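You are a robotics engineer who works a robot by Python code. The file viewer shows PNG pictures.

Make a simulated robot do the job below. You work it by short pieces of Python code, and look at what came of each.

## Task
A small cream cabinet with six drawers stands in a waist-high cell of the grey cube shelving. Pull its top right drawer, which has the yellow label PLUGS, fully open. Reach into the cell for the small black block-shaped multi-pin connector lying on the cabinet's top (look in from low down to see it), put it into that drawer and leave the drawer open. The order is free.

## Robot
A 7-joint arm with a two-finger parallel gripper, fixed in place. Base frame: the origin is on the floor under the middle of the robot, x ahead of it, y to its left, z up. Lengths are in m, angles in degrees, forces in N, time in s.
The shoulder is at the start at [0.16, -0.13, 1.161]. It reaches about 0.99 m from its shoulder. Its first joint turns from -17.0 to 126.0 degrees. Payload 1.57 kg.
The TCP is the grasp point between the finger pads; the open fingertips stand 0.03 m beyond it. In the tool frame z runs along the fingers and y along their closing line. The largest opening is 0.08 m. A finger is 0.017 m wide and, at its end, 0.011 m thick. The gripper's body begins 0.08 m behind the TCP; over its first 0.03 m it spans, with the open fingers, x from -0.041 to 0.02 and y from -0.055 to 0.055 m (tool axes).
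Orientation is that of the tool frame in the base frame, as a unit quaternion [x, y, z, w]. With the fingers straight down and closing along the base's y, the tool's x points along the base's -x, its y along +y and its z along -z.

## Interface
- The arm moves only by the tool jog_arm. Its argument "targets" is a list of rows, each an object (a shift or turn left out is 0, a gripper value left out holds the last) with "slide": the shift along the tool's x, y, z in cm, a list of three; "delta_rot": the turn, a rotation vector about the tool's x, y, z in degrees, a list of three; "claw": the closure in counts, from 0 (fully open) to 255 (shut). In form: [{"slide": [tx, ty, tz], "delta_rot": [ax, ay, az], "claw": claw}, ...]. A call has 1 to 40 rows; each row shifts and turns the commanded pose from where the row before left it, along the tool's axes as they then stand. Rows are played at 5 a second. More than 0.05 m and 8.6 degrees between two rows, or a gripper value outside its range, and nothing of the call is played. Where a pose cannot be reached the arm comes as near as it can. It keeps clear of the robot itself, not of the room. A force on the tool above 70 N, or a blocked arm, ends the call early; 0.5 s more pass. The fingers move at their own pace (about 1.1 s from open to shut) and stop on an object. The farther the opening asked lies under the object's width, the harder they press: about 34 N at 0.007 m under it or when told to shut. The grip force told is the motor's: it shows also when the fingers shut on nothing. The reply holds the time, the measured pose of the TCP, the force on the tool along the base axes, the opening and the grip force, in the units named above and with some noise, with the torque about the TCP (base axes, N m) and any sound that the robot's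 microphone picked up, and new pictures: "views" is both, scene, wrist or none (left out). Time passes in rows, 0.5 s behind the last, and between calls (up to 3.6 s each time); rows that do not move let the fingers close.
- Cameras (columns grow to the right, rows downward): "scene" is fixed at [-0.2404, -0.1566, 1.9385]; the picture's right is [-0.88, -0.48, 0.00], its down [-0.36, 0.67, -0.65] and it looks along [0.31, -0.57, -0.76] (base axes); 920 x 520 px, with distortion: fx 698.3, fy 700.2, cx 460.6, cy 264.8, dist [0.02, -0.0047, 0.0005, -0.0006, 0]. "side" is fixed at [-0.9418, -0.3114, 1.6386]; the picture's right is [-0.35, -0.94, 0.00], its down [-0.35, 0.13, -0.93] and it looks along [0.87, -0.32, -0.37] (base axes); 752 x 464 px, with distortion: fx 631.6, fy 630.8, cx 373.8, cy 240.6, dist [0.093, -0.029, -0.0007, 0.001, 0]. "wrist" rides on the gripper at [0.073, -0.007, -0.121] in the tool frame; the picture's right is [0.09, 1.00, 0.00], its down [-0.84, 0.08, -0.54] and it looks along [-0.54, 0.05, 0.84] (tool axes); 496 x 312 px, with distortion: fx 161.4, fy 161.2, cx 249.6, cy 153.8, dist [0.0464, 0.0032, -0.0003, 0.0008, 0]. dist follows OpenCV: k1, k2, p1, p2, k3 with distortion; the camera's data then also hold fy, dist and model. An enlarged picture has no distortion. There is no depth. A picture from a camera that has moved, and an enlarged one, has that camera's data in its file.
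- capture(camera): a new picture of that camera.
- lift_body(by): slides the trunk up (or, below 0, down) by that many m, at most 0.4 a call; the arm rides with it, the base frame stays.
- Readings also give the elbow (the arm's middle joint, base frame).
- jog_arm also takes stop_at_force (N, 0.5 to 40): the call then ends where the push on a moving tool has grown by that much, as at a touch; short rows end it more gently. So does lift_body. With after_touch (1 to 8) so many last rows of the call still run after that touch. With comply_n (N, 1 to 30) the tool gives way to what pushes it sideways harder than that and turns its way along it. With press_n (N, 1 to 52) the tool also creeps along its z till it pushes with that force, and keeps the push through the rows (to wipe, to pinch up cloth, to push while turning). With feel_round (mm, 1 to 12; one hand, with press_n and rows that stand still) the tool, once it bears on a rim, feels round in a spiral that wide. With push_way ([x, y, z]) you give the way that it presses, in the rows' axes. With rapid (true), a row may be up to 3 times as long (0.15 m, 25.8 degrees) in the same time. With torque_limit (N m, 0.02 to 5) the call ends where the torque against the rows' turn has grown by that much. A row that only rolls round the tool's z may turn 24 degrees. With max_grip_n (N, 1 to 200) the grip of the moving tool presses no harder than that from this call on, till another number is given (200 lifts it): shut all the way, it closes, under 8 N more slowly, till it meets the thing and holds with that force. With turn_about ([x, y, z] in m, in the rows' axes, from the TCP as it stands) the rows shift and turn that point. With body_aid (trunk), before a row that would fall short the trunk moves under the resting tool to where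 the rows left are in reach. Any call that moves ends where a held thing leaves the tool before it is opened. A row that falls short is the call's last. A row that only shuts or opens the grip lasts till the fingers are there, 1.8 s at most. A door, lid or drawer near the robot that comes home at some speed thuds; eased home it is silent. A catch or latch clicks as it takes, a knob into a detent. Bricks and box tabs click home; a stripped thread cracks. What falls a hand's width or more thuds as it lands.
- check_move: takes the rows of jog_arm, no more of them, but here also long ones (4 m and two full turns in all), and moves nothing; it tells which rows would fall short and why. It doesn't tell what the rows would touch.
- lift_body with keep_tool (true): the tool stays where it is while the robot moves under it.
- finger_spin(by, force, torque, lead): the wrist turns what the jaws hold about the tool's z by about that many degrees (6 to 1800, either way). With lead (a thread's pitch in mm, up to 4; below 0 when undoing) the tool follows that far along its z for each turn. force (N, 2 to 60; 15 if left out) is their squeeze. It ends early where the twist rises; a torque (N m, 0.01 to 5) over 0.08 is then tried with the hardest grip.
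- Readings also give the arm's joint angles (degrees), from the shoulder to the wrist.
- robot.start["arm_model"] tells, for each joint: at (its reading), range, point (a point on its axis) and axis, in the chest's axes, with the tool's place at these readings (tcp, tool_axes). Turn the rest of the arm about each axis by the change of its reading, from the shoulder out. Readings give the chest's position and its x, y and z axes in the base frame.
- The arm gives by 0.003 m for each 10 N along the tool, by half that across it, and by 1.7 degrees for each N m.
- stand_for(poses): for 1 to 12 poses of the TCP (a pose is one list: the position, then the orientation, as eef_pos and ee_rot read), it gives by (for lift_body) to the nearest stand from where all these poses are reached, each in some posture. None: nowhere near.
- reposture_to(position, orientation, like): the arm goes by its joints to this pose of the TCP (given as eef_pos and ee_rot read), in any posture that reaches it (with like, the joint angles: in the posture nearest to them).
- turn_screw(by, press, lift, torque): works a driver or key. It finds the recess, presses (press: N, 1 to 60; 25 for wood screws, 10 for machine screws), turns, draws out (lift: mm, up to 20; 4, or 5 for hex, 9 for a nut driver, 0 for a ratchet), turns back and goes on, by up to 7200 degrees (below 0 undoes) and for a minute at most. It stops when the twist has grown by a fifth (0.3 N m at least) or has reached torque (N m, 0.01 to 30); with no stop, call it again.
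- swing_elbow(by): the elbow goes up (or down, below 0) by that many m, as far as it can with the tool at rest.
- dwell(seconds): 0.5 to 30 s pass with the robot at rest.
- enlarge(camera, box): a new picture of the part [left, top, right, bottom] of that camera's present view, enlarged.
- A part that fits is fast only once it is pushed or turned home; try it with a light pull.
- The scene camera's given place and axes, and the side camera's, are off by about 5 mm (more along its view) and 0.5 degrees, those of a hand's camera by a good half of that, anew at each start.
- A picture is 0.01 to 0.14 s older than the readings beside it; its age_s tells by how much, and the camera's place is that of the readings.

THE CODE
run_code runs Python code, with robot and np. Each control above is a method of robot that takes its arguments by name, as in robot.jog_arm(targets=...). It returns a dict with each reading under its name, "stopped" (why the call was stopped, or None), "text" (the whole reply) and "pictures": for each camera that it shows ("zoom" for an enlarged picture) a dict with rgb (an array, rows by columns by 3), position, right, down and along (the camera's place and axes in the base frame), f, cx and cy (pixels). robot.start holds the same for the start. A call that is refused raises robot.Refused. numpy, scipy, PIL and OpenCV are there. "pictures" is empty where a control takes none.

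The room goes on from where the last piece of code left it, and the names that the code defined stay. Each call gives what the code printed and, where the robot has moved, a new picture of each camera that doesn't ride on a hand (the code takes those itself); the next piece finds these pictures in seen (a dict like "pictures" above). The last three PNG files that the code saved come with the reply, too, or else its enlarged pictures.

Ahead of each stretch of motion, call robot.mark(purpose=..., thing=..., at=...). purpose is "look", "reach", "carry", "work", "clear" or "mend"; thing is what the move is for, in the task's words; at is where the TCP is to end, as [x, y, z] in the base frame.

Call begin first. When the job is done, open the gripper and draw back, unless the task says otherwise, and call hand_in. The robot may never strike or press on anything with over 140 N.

Request:
begin()

```text
The code runs in /workdir/runs/start0.
time: 0.0
eef_pos: [0.513, -0.0239, 1.3101]
ee_rot: [0.0, 1.0, -0.001, 0.0]
wrist_force: [-0.1, -0.4, 0.1]
moment: [0.03, 0.02, 0.0]
grip_width: 0.0799
grip_force: 0.0
joint angles: [33.3, -6.2, 45.5, 105.1, 4.5, 79.3, 11.1]
elbow: [0.1632, -0.0974, 1.5646]
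trunk travel left (down, up): [-0.736, 0.054]
chest position: [0.16, 0.0004, 1.1627]
chest axes: [[1.0, 0.0002, -0.0003], [-0.0002, 1.0, -0.0003], [0.0003, 0.0003, 1.0]]
at 0 s; pictures: scene, side
```

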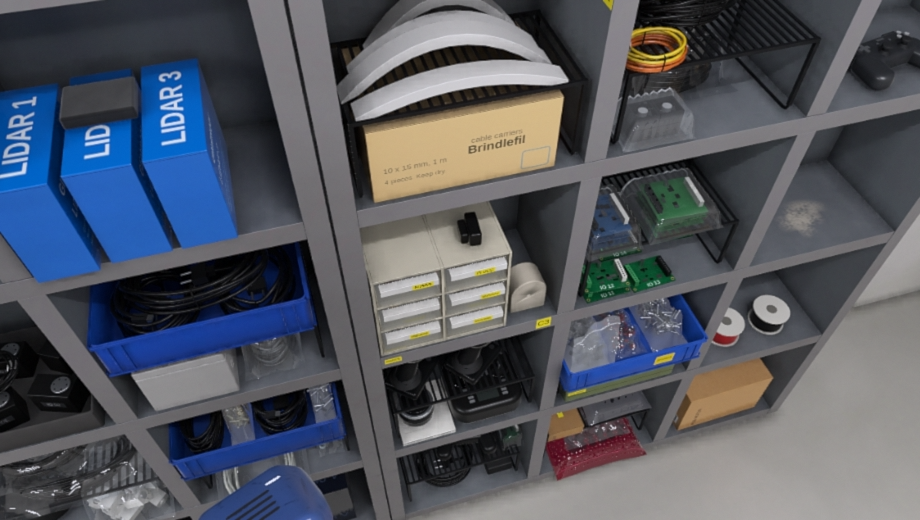

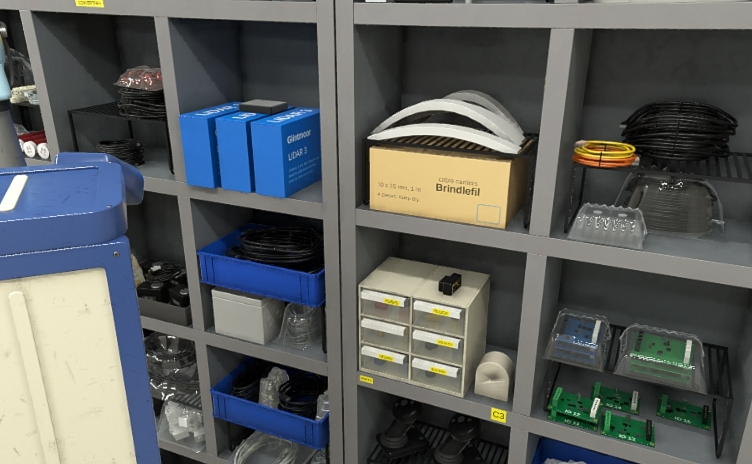

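```python
print(robot.start.keys())
print(robot.start['text'])
print(robot.start['arm_model'])
from PIL import Image
z1=robot.enlarge(camera='scene',box=[350,170,580,380])
z2=robot.enlarge(camera='side',box=[345,235,535,425])
for z in (z1,z2):
    p=z['pictures']['zoom']; print({k:(v if k!='rgb' else v.shape) for k,v in p.items()})
w=robot.capture(camera='wrist')
p=w['pictures']['wrist']; print({k:(v if k!='rgb' else v.shape) for k,v in p.items()})
Image.fromarray(z1['pictures']['zoom']['rgb']).save('z1.png')
Image.fromarray(z2['pictures']['zoom']['rgb']).save('z2.png')
Image.fromarray(p['rgb']).save('w.png')
```

```text
dict_keys(['stopped', 'text', 'time', 'eef_pos', 'ee_rot', 'wrist_force', 'moment', 'grip_width', 'grip_force', 'joint angles', 'elbow', 'trunk travel left (down, up)', 'chest position', 'chest axes', 'pictures', 'arm_model'])
time: 0.0
eef_pos: [0.513, -0.0239, 1.3101]
ee_rot: [0.0, 1.0, -0.001, 0.0]
wrist_force: [-0.1, -0.4, 0.1]
moment: [0.03, 0.02, 0.0]
grip_width: 0.0799
grip_force: 0.0
joint angles: [33.3, -6.2, 45.5, 105.1, 4.5, 79.3, 11.1]
elbow: [0.1632, -0.0974, 1.5646]
trunk travel left (down, up): [-0.736, 0.054]
chest position: [0.16, 0.0004, 1.1627]
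chest axes: [[1.0, 0.0002, -0.0003], [-0.0002, 1.0, -0.0003], [0.0003, 0.0003, 1.0]]
{'at': [33.32, -6.24, 45.51, 105.14, 4.48, 79.27, 11.15], 'range': [[-15.0, 124.0], [-18.0, 155.0], [-147.0, 147.0], [2.0, 147.0], [-164.0, 164.0], [-115.0, 115.0], [-172.0, 172.0]], 'point': [[-0.0004, -0.1303, -0.0996], [-0.0004, -0.1303, 0.0004], [-0.0114, -0.1231, 0.1205], [0.0009, -0.0981, 0.4038], [0.1176, -0.0719, 0.4208], [0.3517, -0.0256, 0.3757], [0.3518, -0.0256, 0.3057]], 'axis': [[0.0003, 0.0003, -1.0], [0.5493, 0.8357, 0.0004], [-0.0912, 0.0594, 0.9941], [-0.2076, 0.9751, -0.0774], [0.964, 0.1905, -0.1856], [-0.194, 0.981, -0.0005], [0.0006, -0.0004, -1.0]], 'slides': [False, False, False, False, False, False, False], 'tcp': [0.3518, -0.0257, 0.1507], 'tool_axes': [[-1.0, -0.0006, -0.0006], [-0.0006, 1.0, -0.0004], [0.0006, -0.0004, -1.0]]}
{'position': array([-0.2404, -0.1566,  1.9385]), 'right': array([-0.878 , -0.4786,  0.    ]), 'down': array([-0.3644,  0.6684, -0.6484]), 'along': array([ 0.3104, -0.5693, -0.7613]), 'f': 1726.2, 'cx': 449.0, 'cy': 233.7, 'age_s': 0.039, 'rgb': (518, 920, 3)}
{'position': array([-0.9418, -0.3114,  1.6386]), 'right': array([-0.3501, -0.9367,  0.    ]), 'down': array([-0.3493,  0.1305, -0.9279]), 'along': array([ 0.8692, -0.3248, -0.3729]), 'f': 1533.9, 'cx': 216.4, 'cy': 13.6, 'age_s': 0.047, 'rgb': (459, 752, 3)}
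{'position': array([ 0.4409, -0.0315,  1.431 ]), 'right': array([-9.170e-02,  9.958e-01, -2.000e-04]), 'down': array([0.8366, 0.0772, 0.5423]), 'along': array([ 0.5401,  0.0496, -0.8402]), 'f': 161.4, 'cx': 249.6, 'cy': 153.8, 'fy': 161.2, 'dist': array([ 0.0464,  0.0032, -0.0003,  0.0008,  0.    ]), 'model': 'radial', 'age_s': 0.016, 'rgb': (312, 496, 3)}
at 0 s; pictures: z1.png, z2.png, w.png
```

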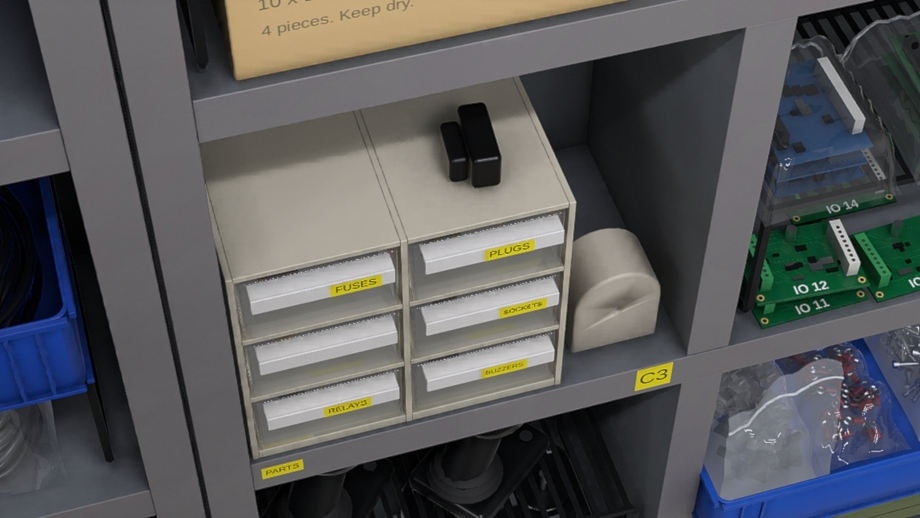

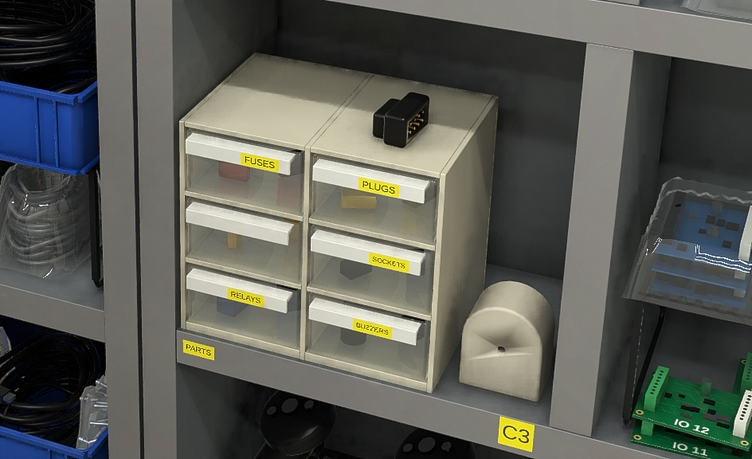

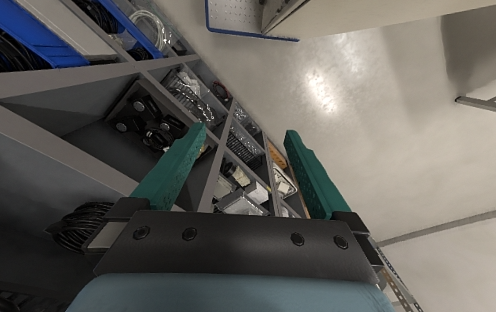

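```python
def ray(p,u,v):
    if 'dist' in p and p.get('dist') is not None:
        import cv2
        K=np.array([[p['f'],0,p['cx']],[0,p.get('fy',p['f']),p['cy']],[0,0,1]])
        x,y=cv2.undistortPoints(np.array([[[u,v]]],float),K,np.array(p['dist'],float))[0,0]
    else:
        x=(u-p['cx'])/p['f']; y=(v-p['cy'])/p['f']
    d=np.array(p['along'])+x*np.array(p['right'])+y*np.array(p['down'])
    return np.array(p['position']),d/np.linalg.norm(d)
def tri(*obs):
    A=np.zeros((3,3));b=np.zeros(3);rs=[]
    for p,u,v in obs:
        o,d=ray(p,u,v);M=np.eye(3)-np.outer(d,d);A+=M;b+=M@o;rs.append((o,M))
    X=np.linalg.solve(A,b)
    return X,[round(float(np.linalg.norm(M@(X-o)))*1000,1) for o,M in rs]
def proj(p,X):
    d=np.array(X)-p['position'];z=d@p['along'];x=d@p['right']/z;y=d@p['down']/z
    if p.get('dist') is not None:
        k1,k2,p1,p2,k3=p['dist'];r=x*x+y*y;s=1+k1*r+k2*r*r+k3*r**3
        x,y=x*s+2*p1*x*y+p2*(r+2*x*x),y*s+p1*(r+2*y*y)+2*p2*x*y
    return np.array([p['cx']+p['f']*x,p['cy']+p.get('fy',p['f'])*y])
np.set_printoptions(precision=4,suppress=True)
A=z1['pictures']['zoom'];B=z2['pictures']['zoom']
pts={'cab TFL':((227,281),(180,122)),'cab TFR':((576,203),(446,174)),'cab BFR':((560,385),(432,392)),'cab BFL':((253,459),(181,331)),'cab TFM':((404,241),(306,147)),
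'C3':((654,376),(516,433)),'PARTS':((282,468),(198,351)),'PLUGS':((510,250),(379,187)),'FUSES':((356,285),(260,162)),'cellTR':((745,28),(586,43)),'cellBR':((687,355),(549,426)),'cab TBR':((516,74),(498,97))}
for k,(a,b) in pts.items(): print(k,*tri((A,*a),(B,*b)))
z3=robot.enlarge(camera='scene',box=[430,200,520,300])
z4=robot.enlarge(camera='side',box=[400,260,500,335])
C=z3['pictures']['zoom'];D=z4['pictures']['zoom']
Image.fromarray(C['rgb']).save('z1.png')
Image.fromarray(D['rgb']).save('z2.png')
```

```text
cab TFL [ 0.2388 -0.7207  1.0335] [3.7, 3.7]
cab TFR [ 0.0632 -0.8953  1.0351] [3.1, 3.1]
cab BFR [ 0.064  -0.8958  0.8155] [3.4, 3.4]
cab BFL [ 0.2422 -0.7219  0.8099] [4.8, 4.8]
cab TFM [ 0.151  -0.8065  1.0351] [4.1, 4.1]
C3 [ 0.0054 -0.9493  0.7995] [4.6, 4.6]
PARTS [ 0.2237 -0.7324  0.7966] [4.8, 4.8]
PLUGS [ 0.0898 -0.8472  1.0187] [3.6, 3.6]
FUSES [ 0.1678 -0.7697  1.0185] [3.4, 3.4]
cellTR [-0.0137 -0.9677  1.1748] [3.4, 3.4]
cellBR [-0.0126 -0.9703  0.8143] [4.9, 4.9]
cab TBR [ 0.1555 -0.9911  1.0448] [4.8, 4.8]
at 0 s; pictures: z1.png, z2.png
```

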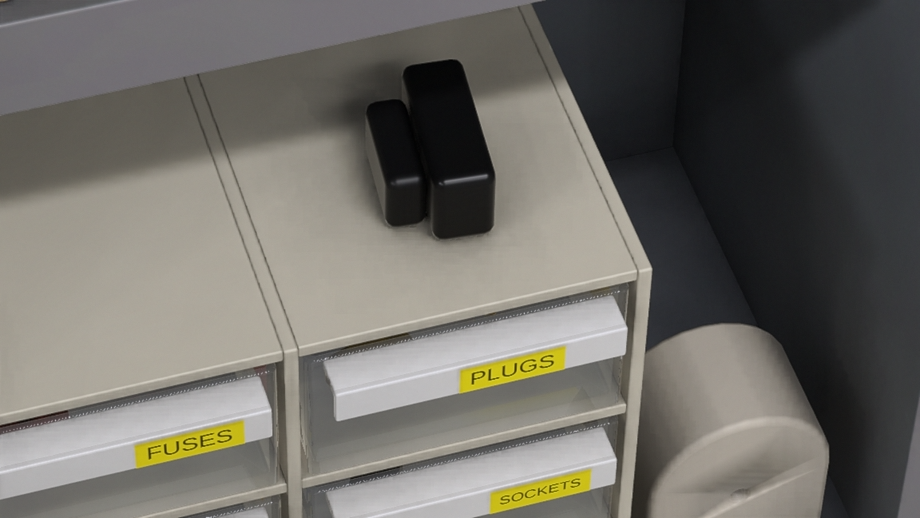

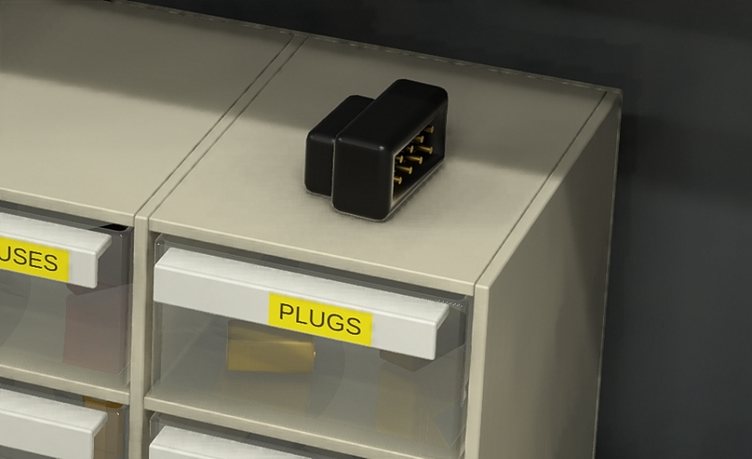

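```python
O=np.array([0.0632,-0.8953,0.0])
ang=np.radians(44.9)
U=np.array([-np.cos(ang),-np.sin(ang),0]);N=np.array([np.sin(ang),-np.cos(ang),0]);Z=np.array([0,0,1.])
def loc(X): d=np.array(X)-O; return np.array([d@U,d@N,d[2]])
def wor(u,n,z): return O+u*U+n*N+z*Z
pts={'cab TFR':((651,268),(489,287)),'cab TFM':((291,349),(142,217)),
'h front TL':((334,392),(154,265)),'h front BL':((336,421),(154,301)),'h front TR':((627,326),(436,324)),'h front BR':((626,353),(435,360)),
'h back TL':((323,361),(170,248)),'h back TR':((613,295),(449,305)),
'lab TL':((460,369),(269,293)),'lab BR':((565,370),(371,347)),
'con front TR':((494,172),(391,148)),'con front TL':((430,180),(335,139)),'con front BR':((493,232),(386,222)),'con front BL':((433,240),(332,209)),
'con back TR':((460,58),(448,90)),'con back TL':((402,66),(397,78)),
'sm front TL':((386,180),(306,133)),'sm front BL':((388,226),(305,190)),'sm back TL':((365,103),(350,95))}
for k,(a,b) in pts.items():
    X,r=tri((C,*a),(D,*b)); print(k,X,loc(X),r)
z5=robot.enlarge(camera='side',box=[440,298,480,328])
z6=robot.enlarge(camera='scene',box=[430,255,480,290])
Image.fromarray(z5['pictures']['zoom']['rgb']).save('z1.png')
Image.fromarray(z6['pictures']['zoom']['rgb']).save('z2.png')
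print(loc([0.16,-0.13,1.16]),loc([0.513,-0.024,1.31]))
```

```text
cab TFR [ 0.0641 -0.896   1.0345] [-0.0001  0.0012  1.0345] [3.7, 3.7]
cab TFM [ 0.1517 -0.8083  1.0345] [-0.1241  0.0008  1.0345] [3.7, 3.7]
h front TL [ 0.1344 -0.8056  1.0249] [-0.1137 -0.0133  1.0249] [3.9, 3.9]
h front BL [ 0.1335 -0.8053  1.0113] [-0.1133 -0.0142  1.0113] [3.6, 3.6]
h front TR [ 0.063  -0.8765  1.025 ] [-0.0131 -0.0134  1.025 ] [4.0, 4.0]
h front BR [ 0.0626 -0.8766  1.0115] [-0.0128 -0.0137  1.0115] [3.9, 3.9]
h back TL [ 0.1441 -0.8158  1.0248] [-0.1134  0.0008  1.0248] [3.7, 3.7]
h back TR [ 0.0731 -0.8866  1.0251] [-0.0132  0.0008  1.0251] [3.9, 3.9]
lab TL [ 0.1031 -0.8343  1.0244] [-0.0713 -0.0151  1.0244] [3.9, 3.9]
lab BR [ 0.0769 -0.8599  1.0122] [-0.0347 -0.0154  1.0122] [3.8, 3.8]
con front TR [ 0.1182 -0.8857  1.0631] [-0.0457  0.0321  1.0631] [3.7, 3.7]
con front TL [ 0.1359 -0.8737  1.0609] [-0.0667  0.036   1.0609] [4.2, 4.2]
con front BR [ 0.1173 -0.8847  1.0353] [-0.0458  0.0306  1.0353] [3.6, 3.6]
con front BL [ 0.1333 -0.872   1.035 ] [-0.0661  0.033   1.035 ] [3.7, 3.7]
con back TR [ 0.1522 -0.9258  1.0639] [-0.0415  0.0845  1.0639] [4.1, 4.1]
con back TL [ 0.1678 -0.9135  1.0636] [-0.0612  0.0868  1.0636] [3.9, 3.9]
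sm front TL [ 0.1501 -0.8697  1.0574] [-0.0797  0.0432  1.0574] [4.1, 4.1]
sm front BL [ 0.1492 -0.8696  1.0356] [-0.0791  0.0425  1.0356] [3.9, 3.9]
sm back TL [ 0.1736 -0.8981  1.0569] [-0.0762  0.0799  1.0569] [3.8, 3.8]
[-0.6088 -0.4738  1.16  ] [-0.9336 -0.2997  1.31  ]
at 0 s; pictures: z1.png, z2.png
```

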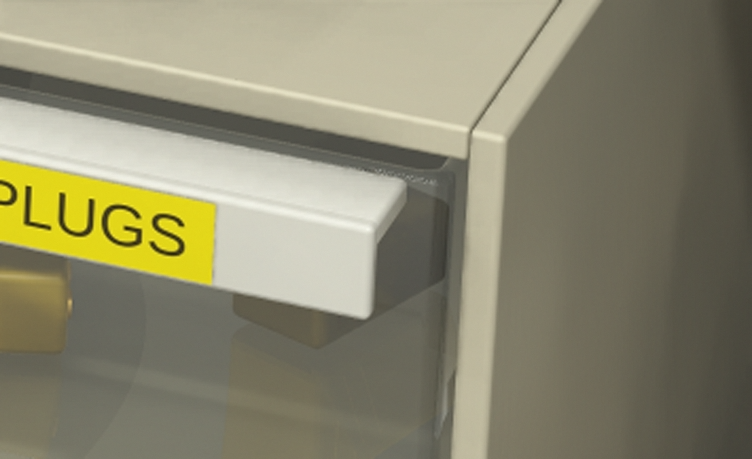

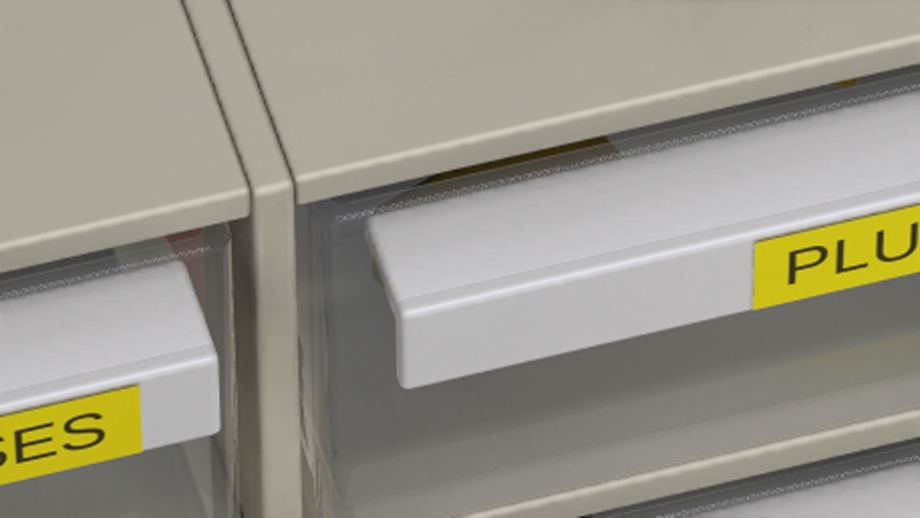

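```python
from scipy.spatial.transform import Rotation as Rot, Slerp
def onz(p,u,v,z):
    o,d=ray(p,u,v); return o+d*(z-o[2])/d[2]
print('TFR via side',loc(onz(D,489,287,1.0345)),'TBR',loc(onz(D,622,90,1.0345)))
am=robot.start['arm_model']
def fk(q,chest):
    R=np.eye(3);t=np.zeros(3);P=[]
    for i in range(7):
        p=np.array(am['point'][i]);a=np.array(am['axis'][i]);a/=np.linalg.norm(a)
        P.append(R@p+t+chest)
        Ri=Rot.from_rotvec(a*np.radians(q[i]-am['at'][i])).as_matrix()
        t=R@(p-Ri@p)+t;R=R@Ri
    return R@np.array(am['tcp'])+t+chest,R@np.array(am['tool_axes']).T,np.array(P)
def frame(z,x):
    z=np.array(z,float);z/=np.linalg.norm(z);x=np.array(x,float);x-=z*(x@z);x/=np.linalg.norm(x)
    return np.column_stack([x,np.cross(z,x),z])
def pitchdir(p,yaw=0):
    p=np.radians(p);y=np.radians(yaw);return (N*np.cos(y)+U*np.sin(y))*np.cos(p)-Z*np.sin(p)
def rows_from(poses,p0,R0,claws=None):
    rows=[]
    for i,(p,R) in enumerate(poses):
        r={'slide':[float(v) for v in R0.T@(p-p0)*100],'delta_rot':[float(v) for v in Rot.from_matrix(R0.T@R).as_rotvec(degrees=True)]}
        if claws is not None and claws[i] is not None: r['claw']=int(claws[i])
        rows.append(r);p0,R0=p,R
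    return rows
def line(p0,R0,p1,R1,n,ease=True):
    s=Slerp([0,1],Rot.from_matrix([R0,R1]));out=[]
    for i in range(1,n+1):
        t=i/n
        if ease: t=0.5*t+0.5*(0.5-0.5*np.cos(np.pi*t))
        out.append((p0+(p1-p0)*t,s(min(t,1)).as_matrix()))
    return out
st=robot.start
p0=np.array(st['eef_pos']);R0=Rot.from_quat(st['ee_rot']).as_matrix()
for name,x in (('camR',U),('camL',-U)):
    R1=frame(N,x);p1=wor(-0.063,-0.10,1.018)
    print(name,np.degrees(Rot.from_matrix(R0.T@R1).magnitude()))
    poses=line(p0,R0,p1,R1,30,False)+[(wor(-0.063,-0.033,1.018),R1),(wor(-0.063,-0.19,1.018),R1)]
    print(robot.check_move(targets=rows_from(poses,p0,R0))['text'])
for name,x in (('up',Z),('down',-Z)):
    for p,pos in ((25,wor(-0.06,0.045,1.055)),(40,wor(-0.06,0.045,1.058)),(55,wor(-0.06,-0.07,0.99)),(40,wor(-0.06,-0.15,1.09))):
        r=robot.stand_for(poses=[list(map(float,pos))+list(map(float,Rot.from_matrix(frame(pitchdir(p),x)).as_quat()))])
        print(name,p,r['text'])
```

```text
TFR via side [-0.0012 -0.0049  1.0345] TBR [-0.0015  0.1652  1.0345]
camR 98.28642458684381
would fall short: row 5, 6, 7, 8, 9, 10, 11, 12, 13, 14, 15, 16, 17, 18, 19, 20, 21, 22, 23, 24, 25, 26, 27, 28, 29, 30, 31, 32 (row 5: joint 2 at its end (1 is at the shoulder); short by 0.02 m and 2.0 degrees; another posture of the arm reaches the last pose; with body_aid the robot looks for a place from which the rows are in reach)
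camL 148.70030313392772
would fall short: row 3, 4, 5, 6, 7, 8, 9, 10, 11, 12, 13, 14, 15, 16, 17, 18, 19, 20, 21, 22, 23, 24, 25, 26, 27, 28, 29, 30, 31, 32 (row 3: joint 2 at its end (1 is at the shoulder); short by 0.006 m and 1.0 degrees; another posture of the arm reaches the last pose; with body_aid the robot looks for a place from which the rows are in reach)
up 25 by: 0.0
up 40 by: 0.0
up 55 by: 0.0
up 40 by: 0.0
down 25 by: 0.0
down 40 by: 0.0
down 55 by: 0.0
down 40 by: 0.0
at 0 s; pictures: scene, side
```

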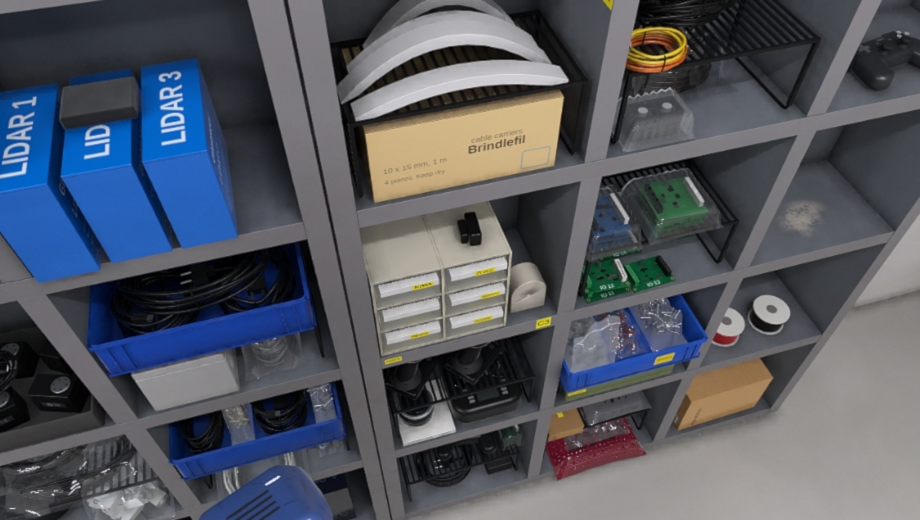

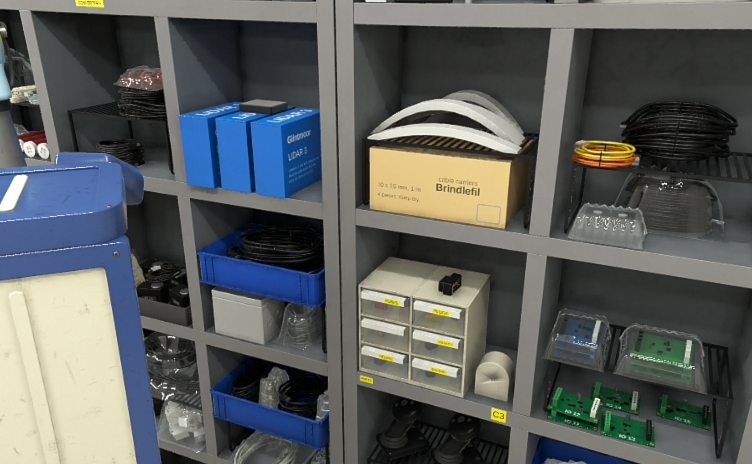

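```python
S=seen['scene'];SD=seen['side']
for k,(a,b) in {'L3 top front R':((211,148),(281,124)),'L3 top front L':((142,161),(252,123)),'L3 bot front R':((237,237),(283,197)),'L1 bot front R':((99,270),(215,188)),'L1 top fR':((57,180),(208,118)),'L2 bot fR':((171,249),(251,193)),
 'bin top fR':((315,322),(311,279)),'bin top fL':((88,347),(197,252)),'box top R':((563,93),(511,161)),'box bot R':((555,166),(505,229)),'box bot L':((373,202),(370,208)),'carrier L':((355,118),(367,138))}.items():
    X,r=tri((S,*a),(SD,*b));print(k,loc(X),r)
from scipy.optimize import least_squares
rng=np.array(am['range']);chest=np.array(st['chest position']);q0=np.array(st['joint angles'])
def ik(p,R,qs,chest,w=0.0005,qref=None):
    qref=qs if qref is None else qref
    def f(q):
        P,Rr,_=fk(q,chest);return np.r_[(P-p)*10,Rot.from_matrix(R.T@Rr).as_rotvec()*3,w*np.radians(q-qref)*10]
    s=least_squares(f,np.clip(qs,rng[:,0]+1,rng[:,1]-1),bounds=(rng[:,0],rng[:,1]));return s.x,np.linalg.norm(s.fun[:6])
np.set_printoptions(precision=3,suppress=True,linewidth=160)
print(fk(q0,chest)[2])
rs=np.random.RandomState(0)
for name,p,R in (('camR',wor(-0.063,-0.033,1.018),frame(N,U)),('camR out',wor(-0.063,-0.18,1.018),frame(N,U)),('camL',wor(-0.063,-0.033,1.018),frame(N,-U)),('camL out',wor(-0.063,-0.18,1.018),frame(N,-U)),
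  ('down40',wor(-0.06,0.045,1.058),frame(pitchdir(40),-Z)),('down55',wor(-0.06,-0.07,0.99),frame(pitchdir(55),-Z)),('up25',wor(-0.06,0.045,1.058),frame(pitchdir(25),Z)),('up55',wor(-0.06,-0.07,0.99),frame(pitchdir(55),Z))):
    print(name)
    for qs in ([110,60,0,90,-90,70,0],[110,60,0,90,90,-70,0],[80,60,60,90,-120,70,0],[80,70,60,90,30,-70,0],[124,70,-30,90,-60,70,0]):
        q,e=ik(p,R,np.array(qs,float),chest);print('  ',q.round(0),round(e,3),'elbow',loc(fk(q,chest)[2][3]))
```

```text
L3 top front R [-0.4152 -0.0154  1.3759] [3.4, 3.4]
L3 top front L [-0.4977 -0.0028  1.3671] [1.4, 1.4]
L3 bot front R [-0.422  -0.0137  1.2164] [3.2, 3.2]
L1 bot front R [-0.6042 -0.0152  1.2116] [0.3, 0.3]
L1 top fR [-0.5911 -0.0244  1.3749] [4.6, 4.6]
L2 bot fR [-0.5121 -0.0044  1.2104] [2.7, 2.7]
bin top fR [-0.3426 -0.0552  1.049 ] [3.8, 3.8]
bin top fL [-0.6879  0.001   1.034 ] [3.0, 3.0]
box top R [0.0593 0.0071 1.3447] [3.8, 3.8]
box bot R [0.0601 0.0024 1.2137] [3.6, 3.6]
box bot L [-0.2244  0.0062  1.2129] [2.1, 2.1]
carrier L [-0.2333  0.0151  1.3587] [4.1, 4.1]
[[ 0.16  -0.13   1.063]
 [ 0.16  -0.13   1.163]
 [ 0.149 -0.123  1.283]
 [ 0.161 -0.098  1.567]
 [ 0.278 -0.072  1.584]
 [ 0.512 -0.025  1.538]
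 [ 0.512 -0.025  1.468]]
camR
   [124.  65.  16.  87. -80. -69. -65.] 0.0 elbow [-0.238 -0.391  1.302]
   [  75.   91.  -69.   87.  -11. -115.  -23.] 0.0 elbow [-0.378 -0.142  1.145]
   [124.  65.  16.  87. -80. -69. -65.] 0.0 elbow [-0.238 -0.391  1.302]
   [100.  66. -21.  87. -58. -92. -56.] 0.0 elbow [-0.29  -0.264  1.297]
   [124.  64.  16.  87. 100.  69. 115.] 0.0 elbow [-0.238 -0.391  1.303]
camR out
   [124.  60.  -5.  96. -80. -91. -66.] 0.0 elbow [-0.245 -0.407  1.328]
   [  88.  133. -117.   96.   57. -115.   26.] 0.0 elbow [-0.376 -0.273  0.9  ]
   [124.  60.  -5.  96. -80. -91. -66.] 0.0 elbow [-0.245 -0.407  1.328]
   [ 111.   63.  -23.   96.  -70. -103.  -62.] 0.0 elbow [-0.258 -0.337  1.312]
   [124.  60.  -5.  96. 100.  91. 114.] 0.0 elbow [-0.245 -0.407  1.328]
camL
   [  71.  107.  -88.   87. -164.  114.   -3.] 0.0 elbow [-0.404 -0.146  1.044]
   [ 97.  67. -26.  87. -55. -95. 126.] 0.0 elbow [-0.298 -0.248  1.29 ]
   [  71.  107.  -88.   87. -164.  114.   -3.] 0.0 elbow [-0.404 -0.146  1.044]
   [116.  63.   4.  87. -73. -77. 117.] 0.0 elbow [-0.253 -0.348  1.309]
   [124.  64.  16.  87. 100.  69. -65.] 0.0 elbow [-0.238 -0.391  1.303]
camL out
   [  88.  133. -117.   96. -123.  115.   26.] 0.0 elbow [-0.376 -0.273  0.9  ]
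   [ 104.   67.  -34.   96.  -61. -111.  121.] 0.0 elbow [-0.27  -0.293  1.29 ]
   [  88.  133. -117.   96. -123.  115.   26.] 0.0 elbow [-0.376 -0.273  0.9  ]
   [124.  61.  -6.  96. -80. -91. 114.] 0.0 elbow [-0.245 -0.404  1.327]
   [124.  60.  -5.  96. 100.  91. -66.] 0.0 elbow [-0.245 -0.407  1.328]
down40
   [124.  57.  39.  75.  23.  30. -81.] 0.0 elbow [-0.264 -0.382  1.354]
   [ 69.  74. -73.  75. -60. -86.  78.] 0.0 elbow [-0.414 -0.133  1.263]
   [ 114.   53.   20.   75. -132.  -36.   84.] 0.0 elbow [-0.292 -0.34   1.376]
   [ 85.  55. -32.  75. -90. -61.  71.] 0.0 elbow [-0.368 -0.219  1.364]
   [124.  57.  39.  75.  23.  30. -81.] 0.0 elbow [-0.264 -0.382  1.354]
down55
   [124.  52.  25.  85.  23.  32. -84.] 0.0 elbow [-0.279 -0.393  1.383]
   [ 70.  80. -79.  85. -68. -92.  70.] 0.0 elbow [-0.408 -0.129  1.229]
   [ 114.   50.    8.   85. -137.  -38.   83.] 0.0 elbow [-0.301 -0.348  1.395]
   [124.  52.  25.  85.  23.  32. -84.] 0.0 elbow [-0.279 -0.393  1.383]
   [124.  52.  25.  85.  23.  32. -84.] 0.0 elbow [-0.279 -0.393  1.383]
up25
   [ 124.   58.   32.   80. -113.  -34. -122.] 0.0 elbow [-0.26  -0.385  1.348]
   [120.  56.  25.  80.  73.  38.  56.] 0.0 elbow [-0.27  -0.367  1.357]
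   [ 124.   58.   32.   80. -113.  -34. -122.] 0.0 elbow [-0.26  -0.385  1.348]
   [124.  58.  32.  80.  67.  34.  58.] 0.0 elbow [-0.26  -0.385  1.348]
   [124.  58.  32.  80.  67.  34.  58.] 0.0 elbow [-0.26  -0.385  1.348]
up55
   [ 122.   51.   21.   85. -152.  -33.  -88.] 0.0 elbow [-0.284 -0.382  1.387]
   [124.  56.  36.  81. 164. -31. -47.] 0.593 elbow [-0.269 -0.384  1.364]
   [ 124.   52.   25.   85. -157.  -32.  -84.] 0.0 elbow [-0.279 -0.393  1.383]
   [118.  50.  14.  85.  37.  35.  87.] 0.0 elbow [-0.293 -0.365  1.392]
   [117.  50.  13.  85.  38.  36.  86.] 0.0 elbow [-0.295 -0.362  1.392]
at 0 s; pictures: none, as the robot has not moved
```

```python
RL=frame(N,-U)
ppre=wor(-0.063,-0.10,1.018)
qpre,e=ik(ppre,RL,np.array([118,60,0,92,100,80,-65.]),chest);print(qpre,e)
for t in np.linspace(0,1,11):
    q=q0+(qpre-q0)*t;P,R,J=fk(q,chest)
    print(round(t,1),'tcp',loc(P),'tip',loc(P+0.03*R[:,2])[1].round(3),'wrist',loc(J[5]),'elb',loc(J[3]),'z',np.array([R[:,2]@U,R[:,2]@N,R[2,2]]),P)
```

```text
[120.774  61.467   1.364  92.275 102.987  82.382 -64.776] 6.892179678876042e-07
0.0 tcp [-0.932 -0.3    1.313] tip -0.3 wrist [-0.932 -0.3    1.538] elb [-0.632 -0.496  1.567] z [-0. -0. -1.] [ 0.512 -0.025  1.313]
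0.1 tcp [-0.915 -0.236  1.298] tip -0.242 wrist [-0.884 -0.187  1.516] elb [-0.636 -0.442  1.566] z [-0.138 -0.217 -0.966] [ 0.545 -0.082  1.298]
0.2 tcp [-0.886 -0.168  1.286] tip -0.178 wrist [-0.808 -0.091  1.483] elb [-0.623 -0.39   1.559] z [-0.345 -0.342 -0.874] [ 0.572 -0.151  1.286]
0.3 tcp [-0.839 -0.097  1.275] tip -0.108 wrist [-0.71  -0.018  1.442] elb [-0.596 -0.343  1.546] z [-0.576 -0.35  -0.738] [ 0.589 -0.234  1.275]
0.4 tcp [-0.772 -0.028  1.262] tip -0.036 wrist [-0.597  0.025  1.392] elb [-0.556 -0.305  1.527] z [-0.78  -0.238 -0.579] [ 0.59  -0.33   1.262]
0.5 tcp [-0.681  0.031  1.244] tip 0.03 wrist [-0.477  0.037  1.337] elb [-0.506 -0.28   1.503] z [-0.91  -0.026 -0.415] [ 0.567 -0.436  1.244]
0.6 tcp [-0.569  0.071  1.217] tip 0.078 wrist [-0.359  0.016  1.277] elb [-0.45  -0.27   1.475] z [-0.932  0.247 -0.264] [ 0.516 -0.544  1.217]
0.7 tcp [-0.44   0.083  1.181] tip 0.099 wrist [-0.252 -0.036  1.213] elb [-0.392 -0.276  1.441] z [-0.836  0.531 -0.14 ] [ 0.433 -0.644  1.181]
0.8 tcp [-0.304  0.06   1.136] tip 0.083 wrist [-0.163 -0.115  1.148] elb [-0.336 -0.297  1.404] z [-0.627  0.777 -0.053] [ 0.321 -0.723  1.136]
0.9 tcp [-0.174 -0.001  1.081] tip 0.027 wrist [-0.099 -0.213  1.082] elb [-0.287 -0.333  1.364] z [-0.335  0.942 -0.007] [ 0.186 -0.771  1.081]
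1.0 tcp [-0.063 -0.1    1.018] tip -0.07 wrist [-0.063 -0.325  1.018] elb [-0.248 -0.381  1.321] z [-0.  1. -0.] [ 0.037 -0.78   1.018]
at 0 s; pictures: none, as the robot has not moved
```

```python
import time
def fkf(q,chest):
    R=np.eye(3);t=np.zeros(3);P=[]
    for i in range(7):
        P.append(R@AP[i]+t+chest);th=np.radians(q[i]-AT[i]);K=AK[i]
        Ri=I3+np.sin(th)*K+(1-np.cos(th))*AK2[i]
        t=R@(AP[i]-Ri@AP[i])+t;R=R@Ri
    return R@ATCP+t+chest,R@AR,np.array(P)
I3=np.eye(3);AP=np.array(am['point']);AT=np.array(am['at']);ATCP=np.array(am['tcp']);AR=np.array(am['tool_axes']).T
AK=[];AK2=[]
for a in am['axis']:
    a=np.array(a)/np.linalg.norm(a);K=np.array([[0,-a[2],a[1]],[a[2],0,-a[0]],[-a[1],a[0],0]]);AK.append(K);AK2.append(K@K)
CAM=np.array([0.073,-0.007,-0.121])
from scipy.special import comb
ts=np.linspace(0,1,25);deg=6
Bz=np.array([[comb(deg,k)*t**k*(1-t)**(deg-k) for k in range(deg+1)] for t in ts])
def path(x,B=Bz): return B@np.vstack([q0,x.reshape(-1,7),qpre])
def cost(x):
    Q=path(x);F=[fkf(q,chest) for q in Q];r=[np.radians(np.diff(Q,axis=0)).ravel()*0.6]
    P=np.array([f[0] for f in F]);r.append(np.diff(P,axis=0).ravel()*4)
    r.append(np.diff(np.array([f[1] for f in F]),axis=0).ravel()*0.6)
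    for t,q,(p,R,J) in zip(ts,Q,F):
        lim=-0.16+0.09*np.clip((t-0.75)/0.25,0,1)**2
        r.append(np.array([max(0,loc(p+0.03*R[:,2])[1]-lim),max(0,loc(J[5])[1]+0.17),max(0,loc(J[6])[1]+0.17),max(0,loc(p+R@CAM)[1]+0.15)])*20)
        r.append(np.maximum(0,rng[:,0]+6-q)*0.05);r.append(np.maximum(0,q-rng[:,1]+3)*0.05)
    return np.concatenate(r)
x0=np.array([q0+(qpre-q0)*k/deg for k in range(1,deg)]).ravel()
t0=time.time();s=least_squares(cost,x0,max_nfev=60,x_scale=10);print(time.time()-t0,s.cost)
for q in path(s.x)[::2]:
    P,R,J=fkf(q,chest)
    print(q.round(0),'tcp',loc(P),'wr',loc(J[5])[1].round(3),'cam',loc(P+R@CAM)[1].round(3),'elb',loc(J[3])[1].round(3),P)
n=28
tt=np.linspace(0,1,n+1)[1:];tt=0.6*tt+0.4*(0.5-0.5*np.cos(np.pi*tt))
B2=np.array([[comb(deg,k)*t**k*(1-t)**(deg-k) for k in range(deg+1)] for t in tt])
poses=[fkf(q,chest)[:2] for q in path(s.x,B2)];poses[-1]=(ppre,RL)
rows=rows_from(poses,p0,R0)
print(max(np.linalg.norm(r['slide']) for r in rows),max(np.linalg.norm(r['delta_rot']) for r in rows))
c=robot.check_move(targets=rows_from(poses+[(wor(-0.063,-0.033,1.018),RL),(wor(-0.063,-0.20,1.018),RL)],p0,R0));print(c)
```

```text
2.408480644226074 0.5375682733593741
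[ 33.  -6.  46. 105.   4.  79.  11.] tcp [-0.932 -0.3    1.313] wr -0.3 cam -0.346 elb -0.496 [ 0.512 -0.025  1.313]
[ 42. -10.  37. 112.  13.  78.   1.] tcp [-0.867 -0.261  1.291] wr -0.238 cam -0.304 elb -0.515 [ 0.493 -0.099  1.291]
[ 52. -12.  29. 119.  19.  77. -10.] tcp [-0.794 -0.229  1.269] wr -0.194 cam -0.272 elb -0.522 [ 0.464 -0.173  1.269]
[ 63. -12.  22. 124.  23.  76. -20.] tcp [-0.72  -0.206  1.247] wr -0.172 cam -0.256 elb -0.515 [ 0.428 -0.241  1.247]
[ 73.  -9.  15. 128.  28.  74. -30.] tcp [-0.647 -0.19   1.227] wr -0.172 cam -0.253 elb -0.494 [ 0.387 -0.304  1.227]
[ 83.  -4.   9. 129.  32.  74. -39.] tcp [-0.574 -0.18   1.207] wr -0.19 cam -0.259 elb -0.463 [ 0.342 -0.363  1.207]
[ 93.   3.   4. 128.  37.  74. -48.] tcp [-0.499 -0.176  1.186] wr -0.222 cam -0.272 elb -0.432 [ 0.292 -0.419  1.186]
[102.  12.  -1. 126.  44.  75. -55.] tcp [-0.422 -0.178  1.162] wr -0.264 cam -0.29 elb -0.408 [ 0.237 -0.472  1.162]
[110.  22.  -3. 121.  52.  77. -61.] tcp [-0.346 -0.182  1.136] wr -0.31 cam -0.308 elb -0.397 [ 0.18  -0.522  1.136]
[116.  32.  -5. 116.  62.  80. -64.] tcp [-0.271 -0.184  1.106] wr -0.351 cam -0.319 elb -0.397 [ 0.126 -0.573  1.106]
[120.  41.  -5. 110.  73.  82. -66.] tcp [-0.2   -0.176  1.076] wr -0.373 cam -0.313 elb -0.398 [ 0.081 -0.63   1.076]
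[121.  51.  -3. 102.  87.  83. -66.] tcp [-0.131 -0.149  1.048] wr -0.366 cam -0.282 elb -0.394 [ 0.051 -0.697  1.048]
[121.  61.   1.  92. 103.  82. -65.] tcp [-0.063 -0.1    1.018] wr -0.325 cam -0.221 elb -0.381 [ 0.037 -0.78   1.018]
4.2187125521549955 7.392909685584426
{'stopped': None, 'text': 'every row is in reach', 'every row is in reach': '', 'pictures': {}}
at 0 s; pictures: scene, side
```

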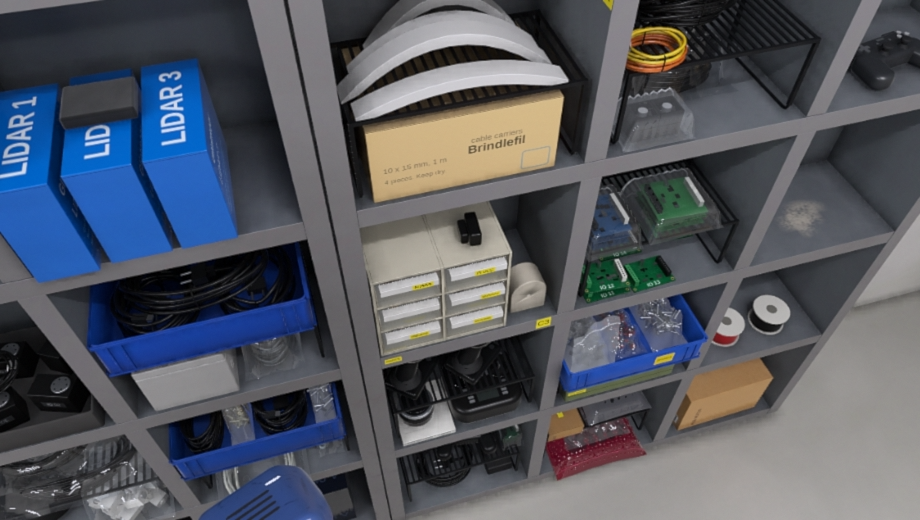

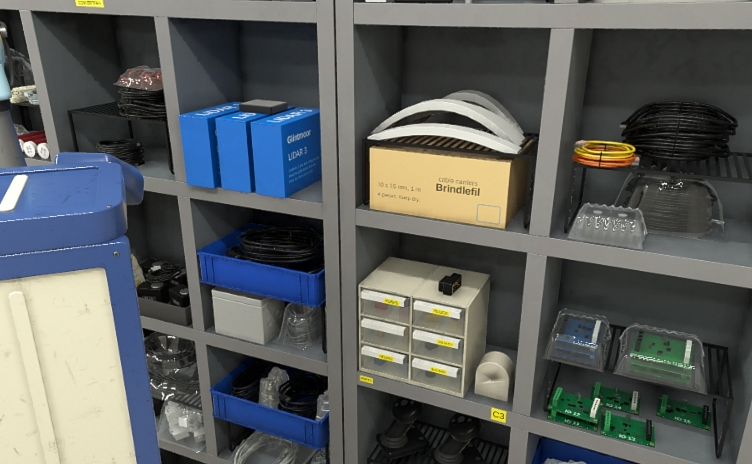

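```python
claws=[None]*n
for i in range(14,n): claws[i]=int(140*min(1,(i-13)/10))
robot.mark(purpose='reach',thing='top right drawer (PLUGS) handle',at=[float(v) for v in wor(-0.063,-0.033,1.018)])
r=robot.jog_arm(targets=rows_from(poses,p0,R0,claws),views='wrist')
print(r['text']);print(loc(r['eef_pos']))
cp,cR=ppre.copy(),RL.copy()
W1=robot.capture(camera='wrist')['pictures']['wrist']
Image.fromarray(W1['rgb']).resize((992,624),Image.LANCZOS).save('w.png')
```

```text
time: 6.8
eef_pos: [0.0353, -0.7809, 1.0184]
ee_rot: [0.655, 0.269, 0.27, 0.652]
wrist_force: [-0.1, 1.0, 0.2]
moment: [-0.03, 0.03, -0.03]
grip_width: 0.0361
grip_force: 0.0
joint angles: [113.2, 61.5, -9.8, 92.3, 109.1, 89.4, -62.0]
elbow: [0.0052, -0.4711, 1.3178]
joints allow a turn about the tool's z of: [230.0, -120.0]
trunk travel left (down, up): [-0.736, 0.054]
chest position: [0.1599, 0.0001, 1.1611]
chest axes: [[1.0, 0.0, 0.0], [0.0, 1.0, 0.0006], [0.0, -0.0006, 1.0]]
[-0.061 -0.101  1.018]
at 7 s; pictures: scene, side, w.png
```

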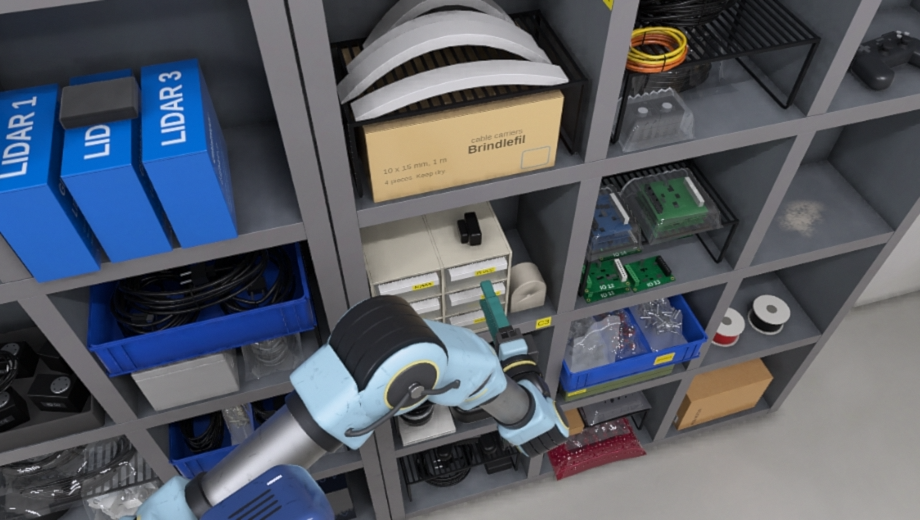

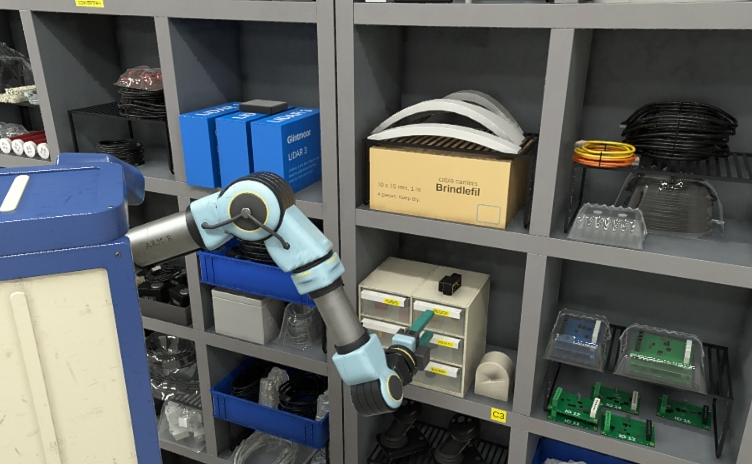

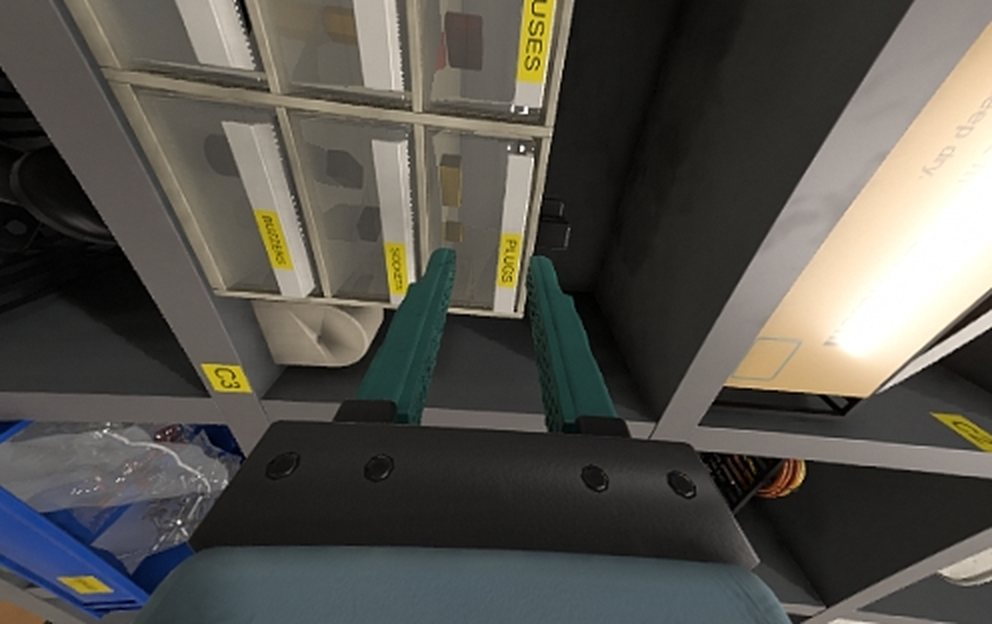

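```python
E1=robot.enlarge(camera='wrist',box=[170,50,330,170]);rr=E1;E1=E1['pictures']['zoom']
E2=robot.enlarge(camera='scene',box=[430,245,570,385])['pictures']['zoom']
E3=robot.enlarge(camera='side',box=[370,290,490,390])['pictures']['zoom']
print(rr['text']);print({k:v for k,v in E1.items() if k!='rgb'},E1['rgb'].shape)
from PIL import ImageDraw
def pose(r): return np.array(r['eef_pos']),Rot.from_quat(r['ee_rot']).as_matrix()
pm,Rm=pose(r)
def show(p,name,pts=(),sc=1):
    im=Image.fromarray(p['rgb']);im=im.resize((im.width*sc,im.height*sc),Image.LANCZOS);d=ImageDraw.Draw(im)
    for X in pts:
        u,v=(proj(p,X)+0.5)*sc-0.5;d.ellipse([u-2,v-2,u+2,v+2],fill=(255,0,0))
    im.save(name)
tips=[pm+Rm@np.array([sx*0.0085,sy*0.018,0.03]) for sx in(-1,1) for sy in(-1,1)]
hs=[wor(u,-0.014,z) for u in(-0.1135,-0.013) for z in(1.025,1.0113)]
show(E1,'w.png',tips+hs,2);show(E2,'z1.png',tips+hs);show(E3,'z2.png',tips+hs)
```

```text
2.64 times; it has an f, cx and cy of its own
{'position': array([ 0.003, -0.644,  1.013]), 'right': array([0.068, 0.061, 0.996]), 'down': array([-0.976, -0.205,  0.08 ]), 'along': array([ 0.209, -0.977,  0.046]), 'f': 425.6, 'cx': 247.1, 'cy': 268.6, 'age_s': 0.046} (312, 496, 3)
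at 7 s; pictures: w.png, z1.png, z2.png
```

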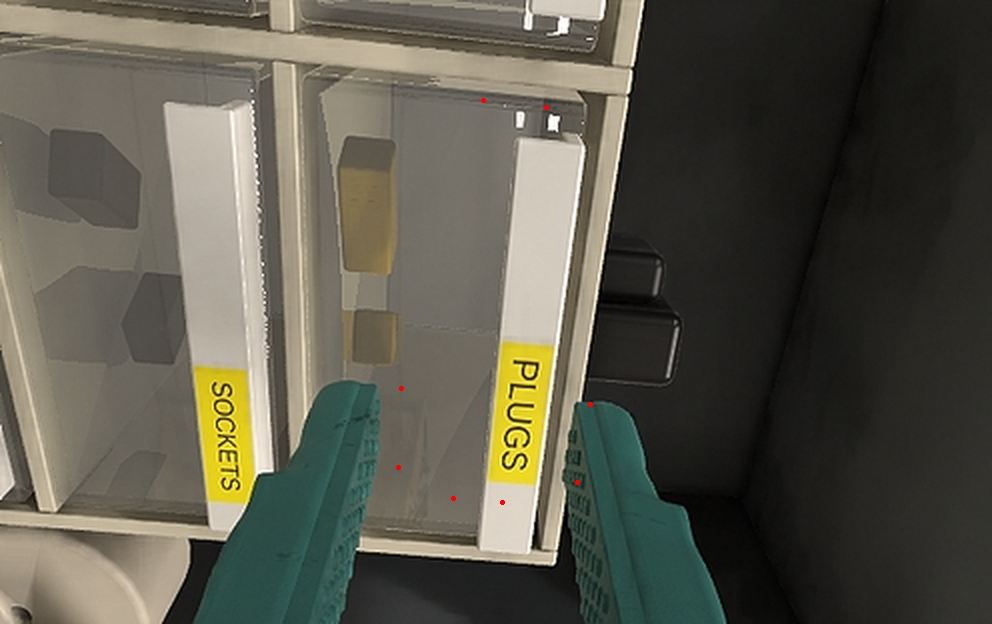

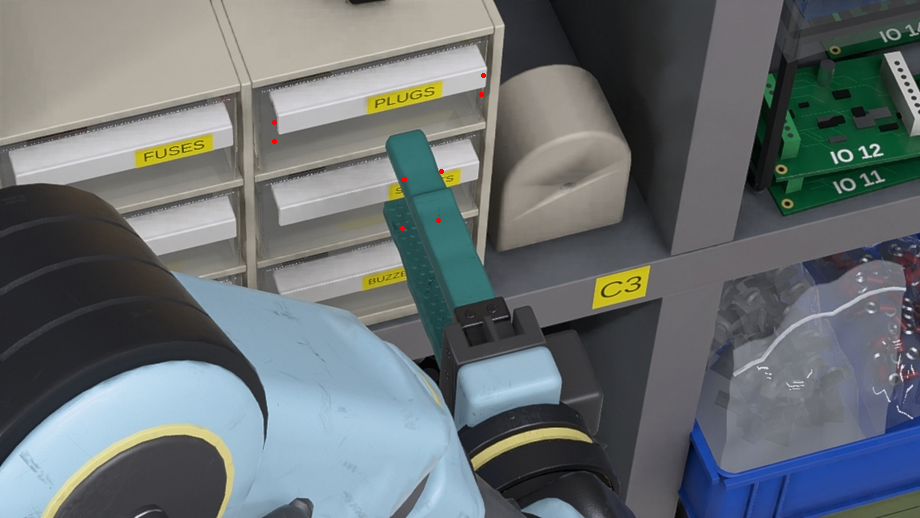

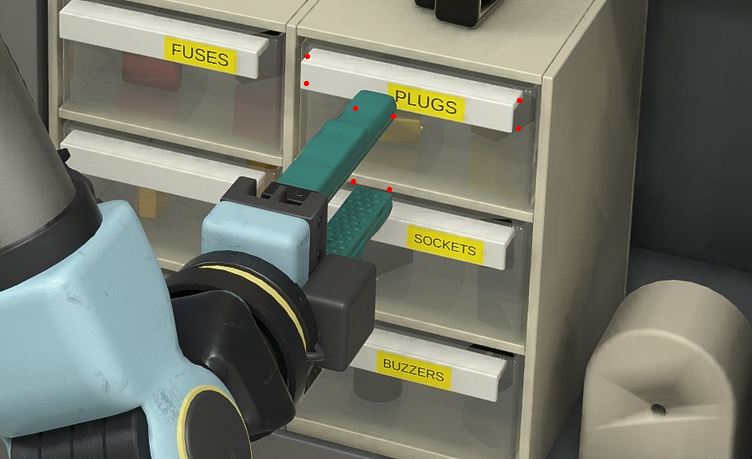

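```python
E4=robot.enlarge(camera='scene',box=[460,260,520,310])['pictures']['zoom']
E5=robot.enlarge(camera='side',box=[405,300,465,345])['pictures']['zoom']
E6=robot.enlarge(camera='wrist',box=[20,0,300,210])['pictures']['zoom']
show(E4,'z1.png');show(E5,'z2.png');show(E6,'w.png',sc=2)
```

```text
at 7 s; pictures: z1.png, z2.png, w.png
```

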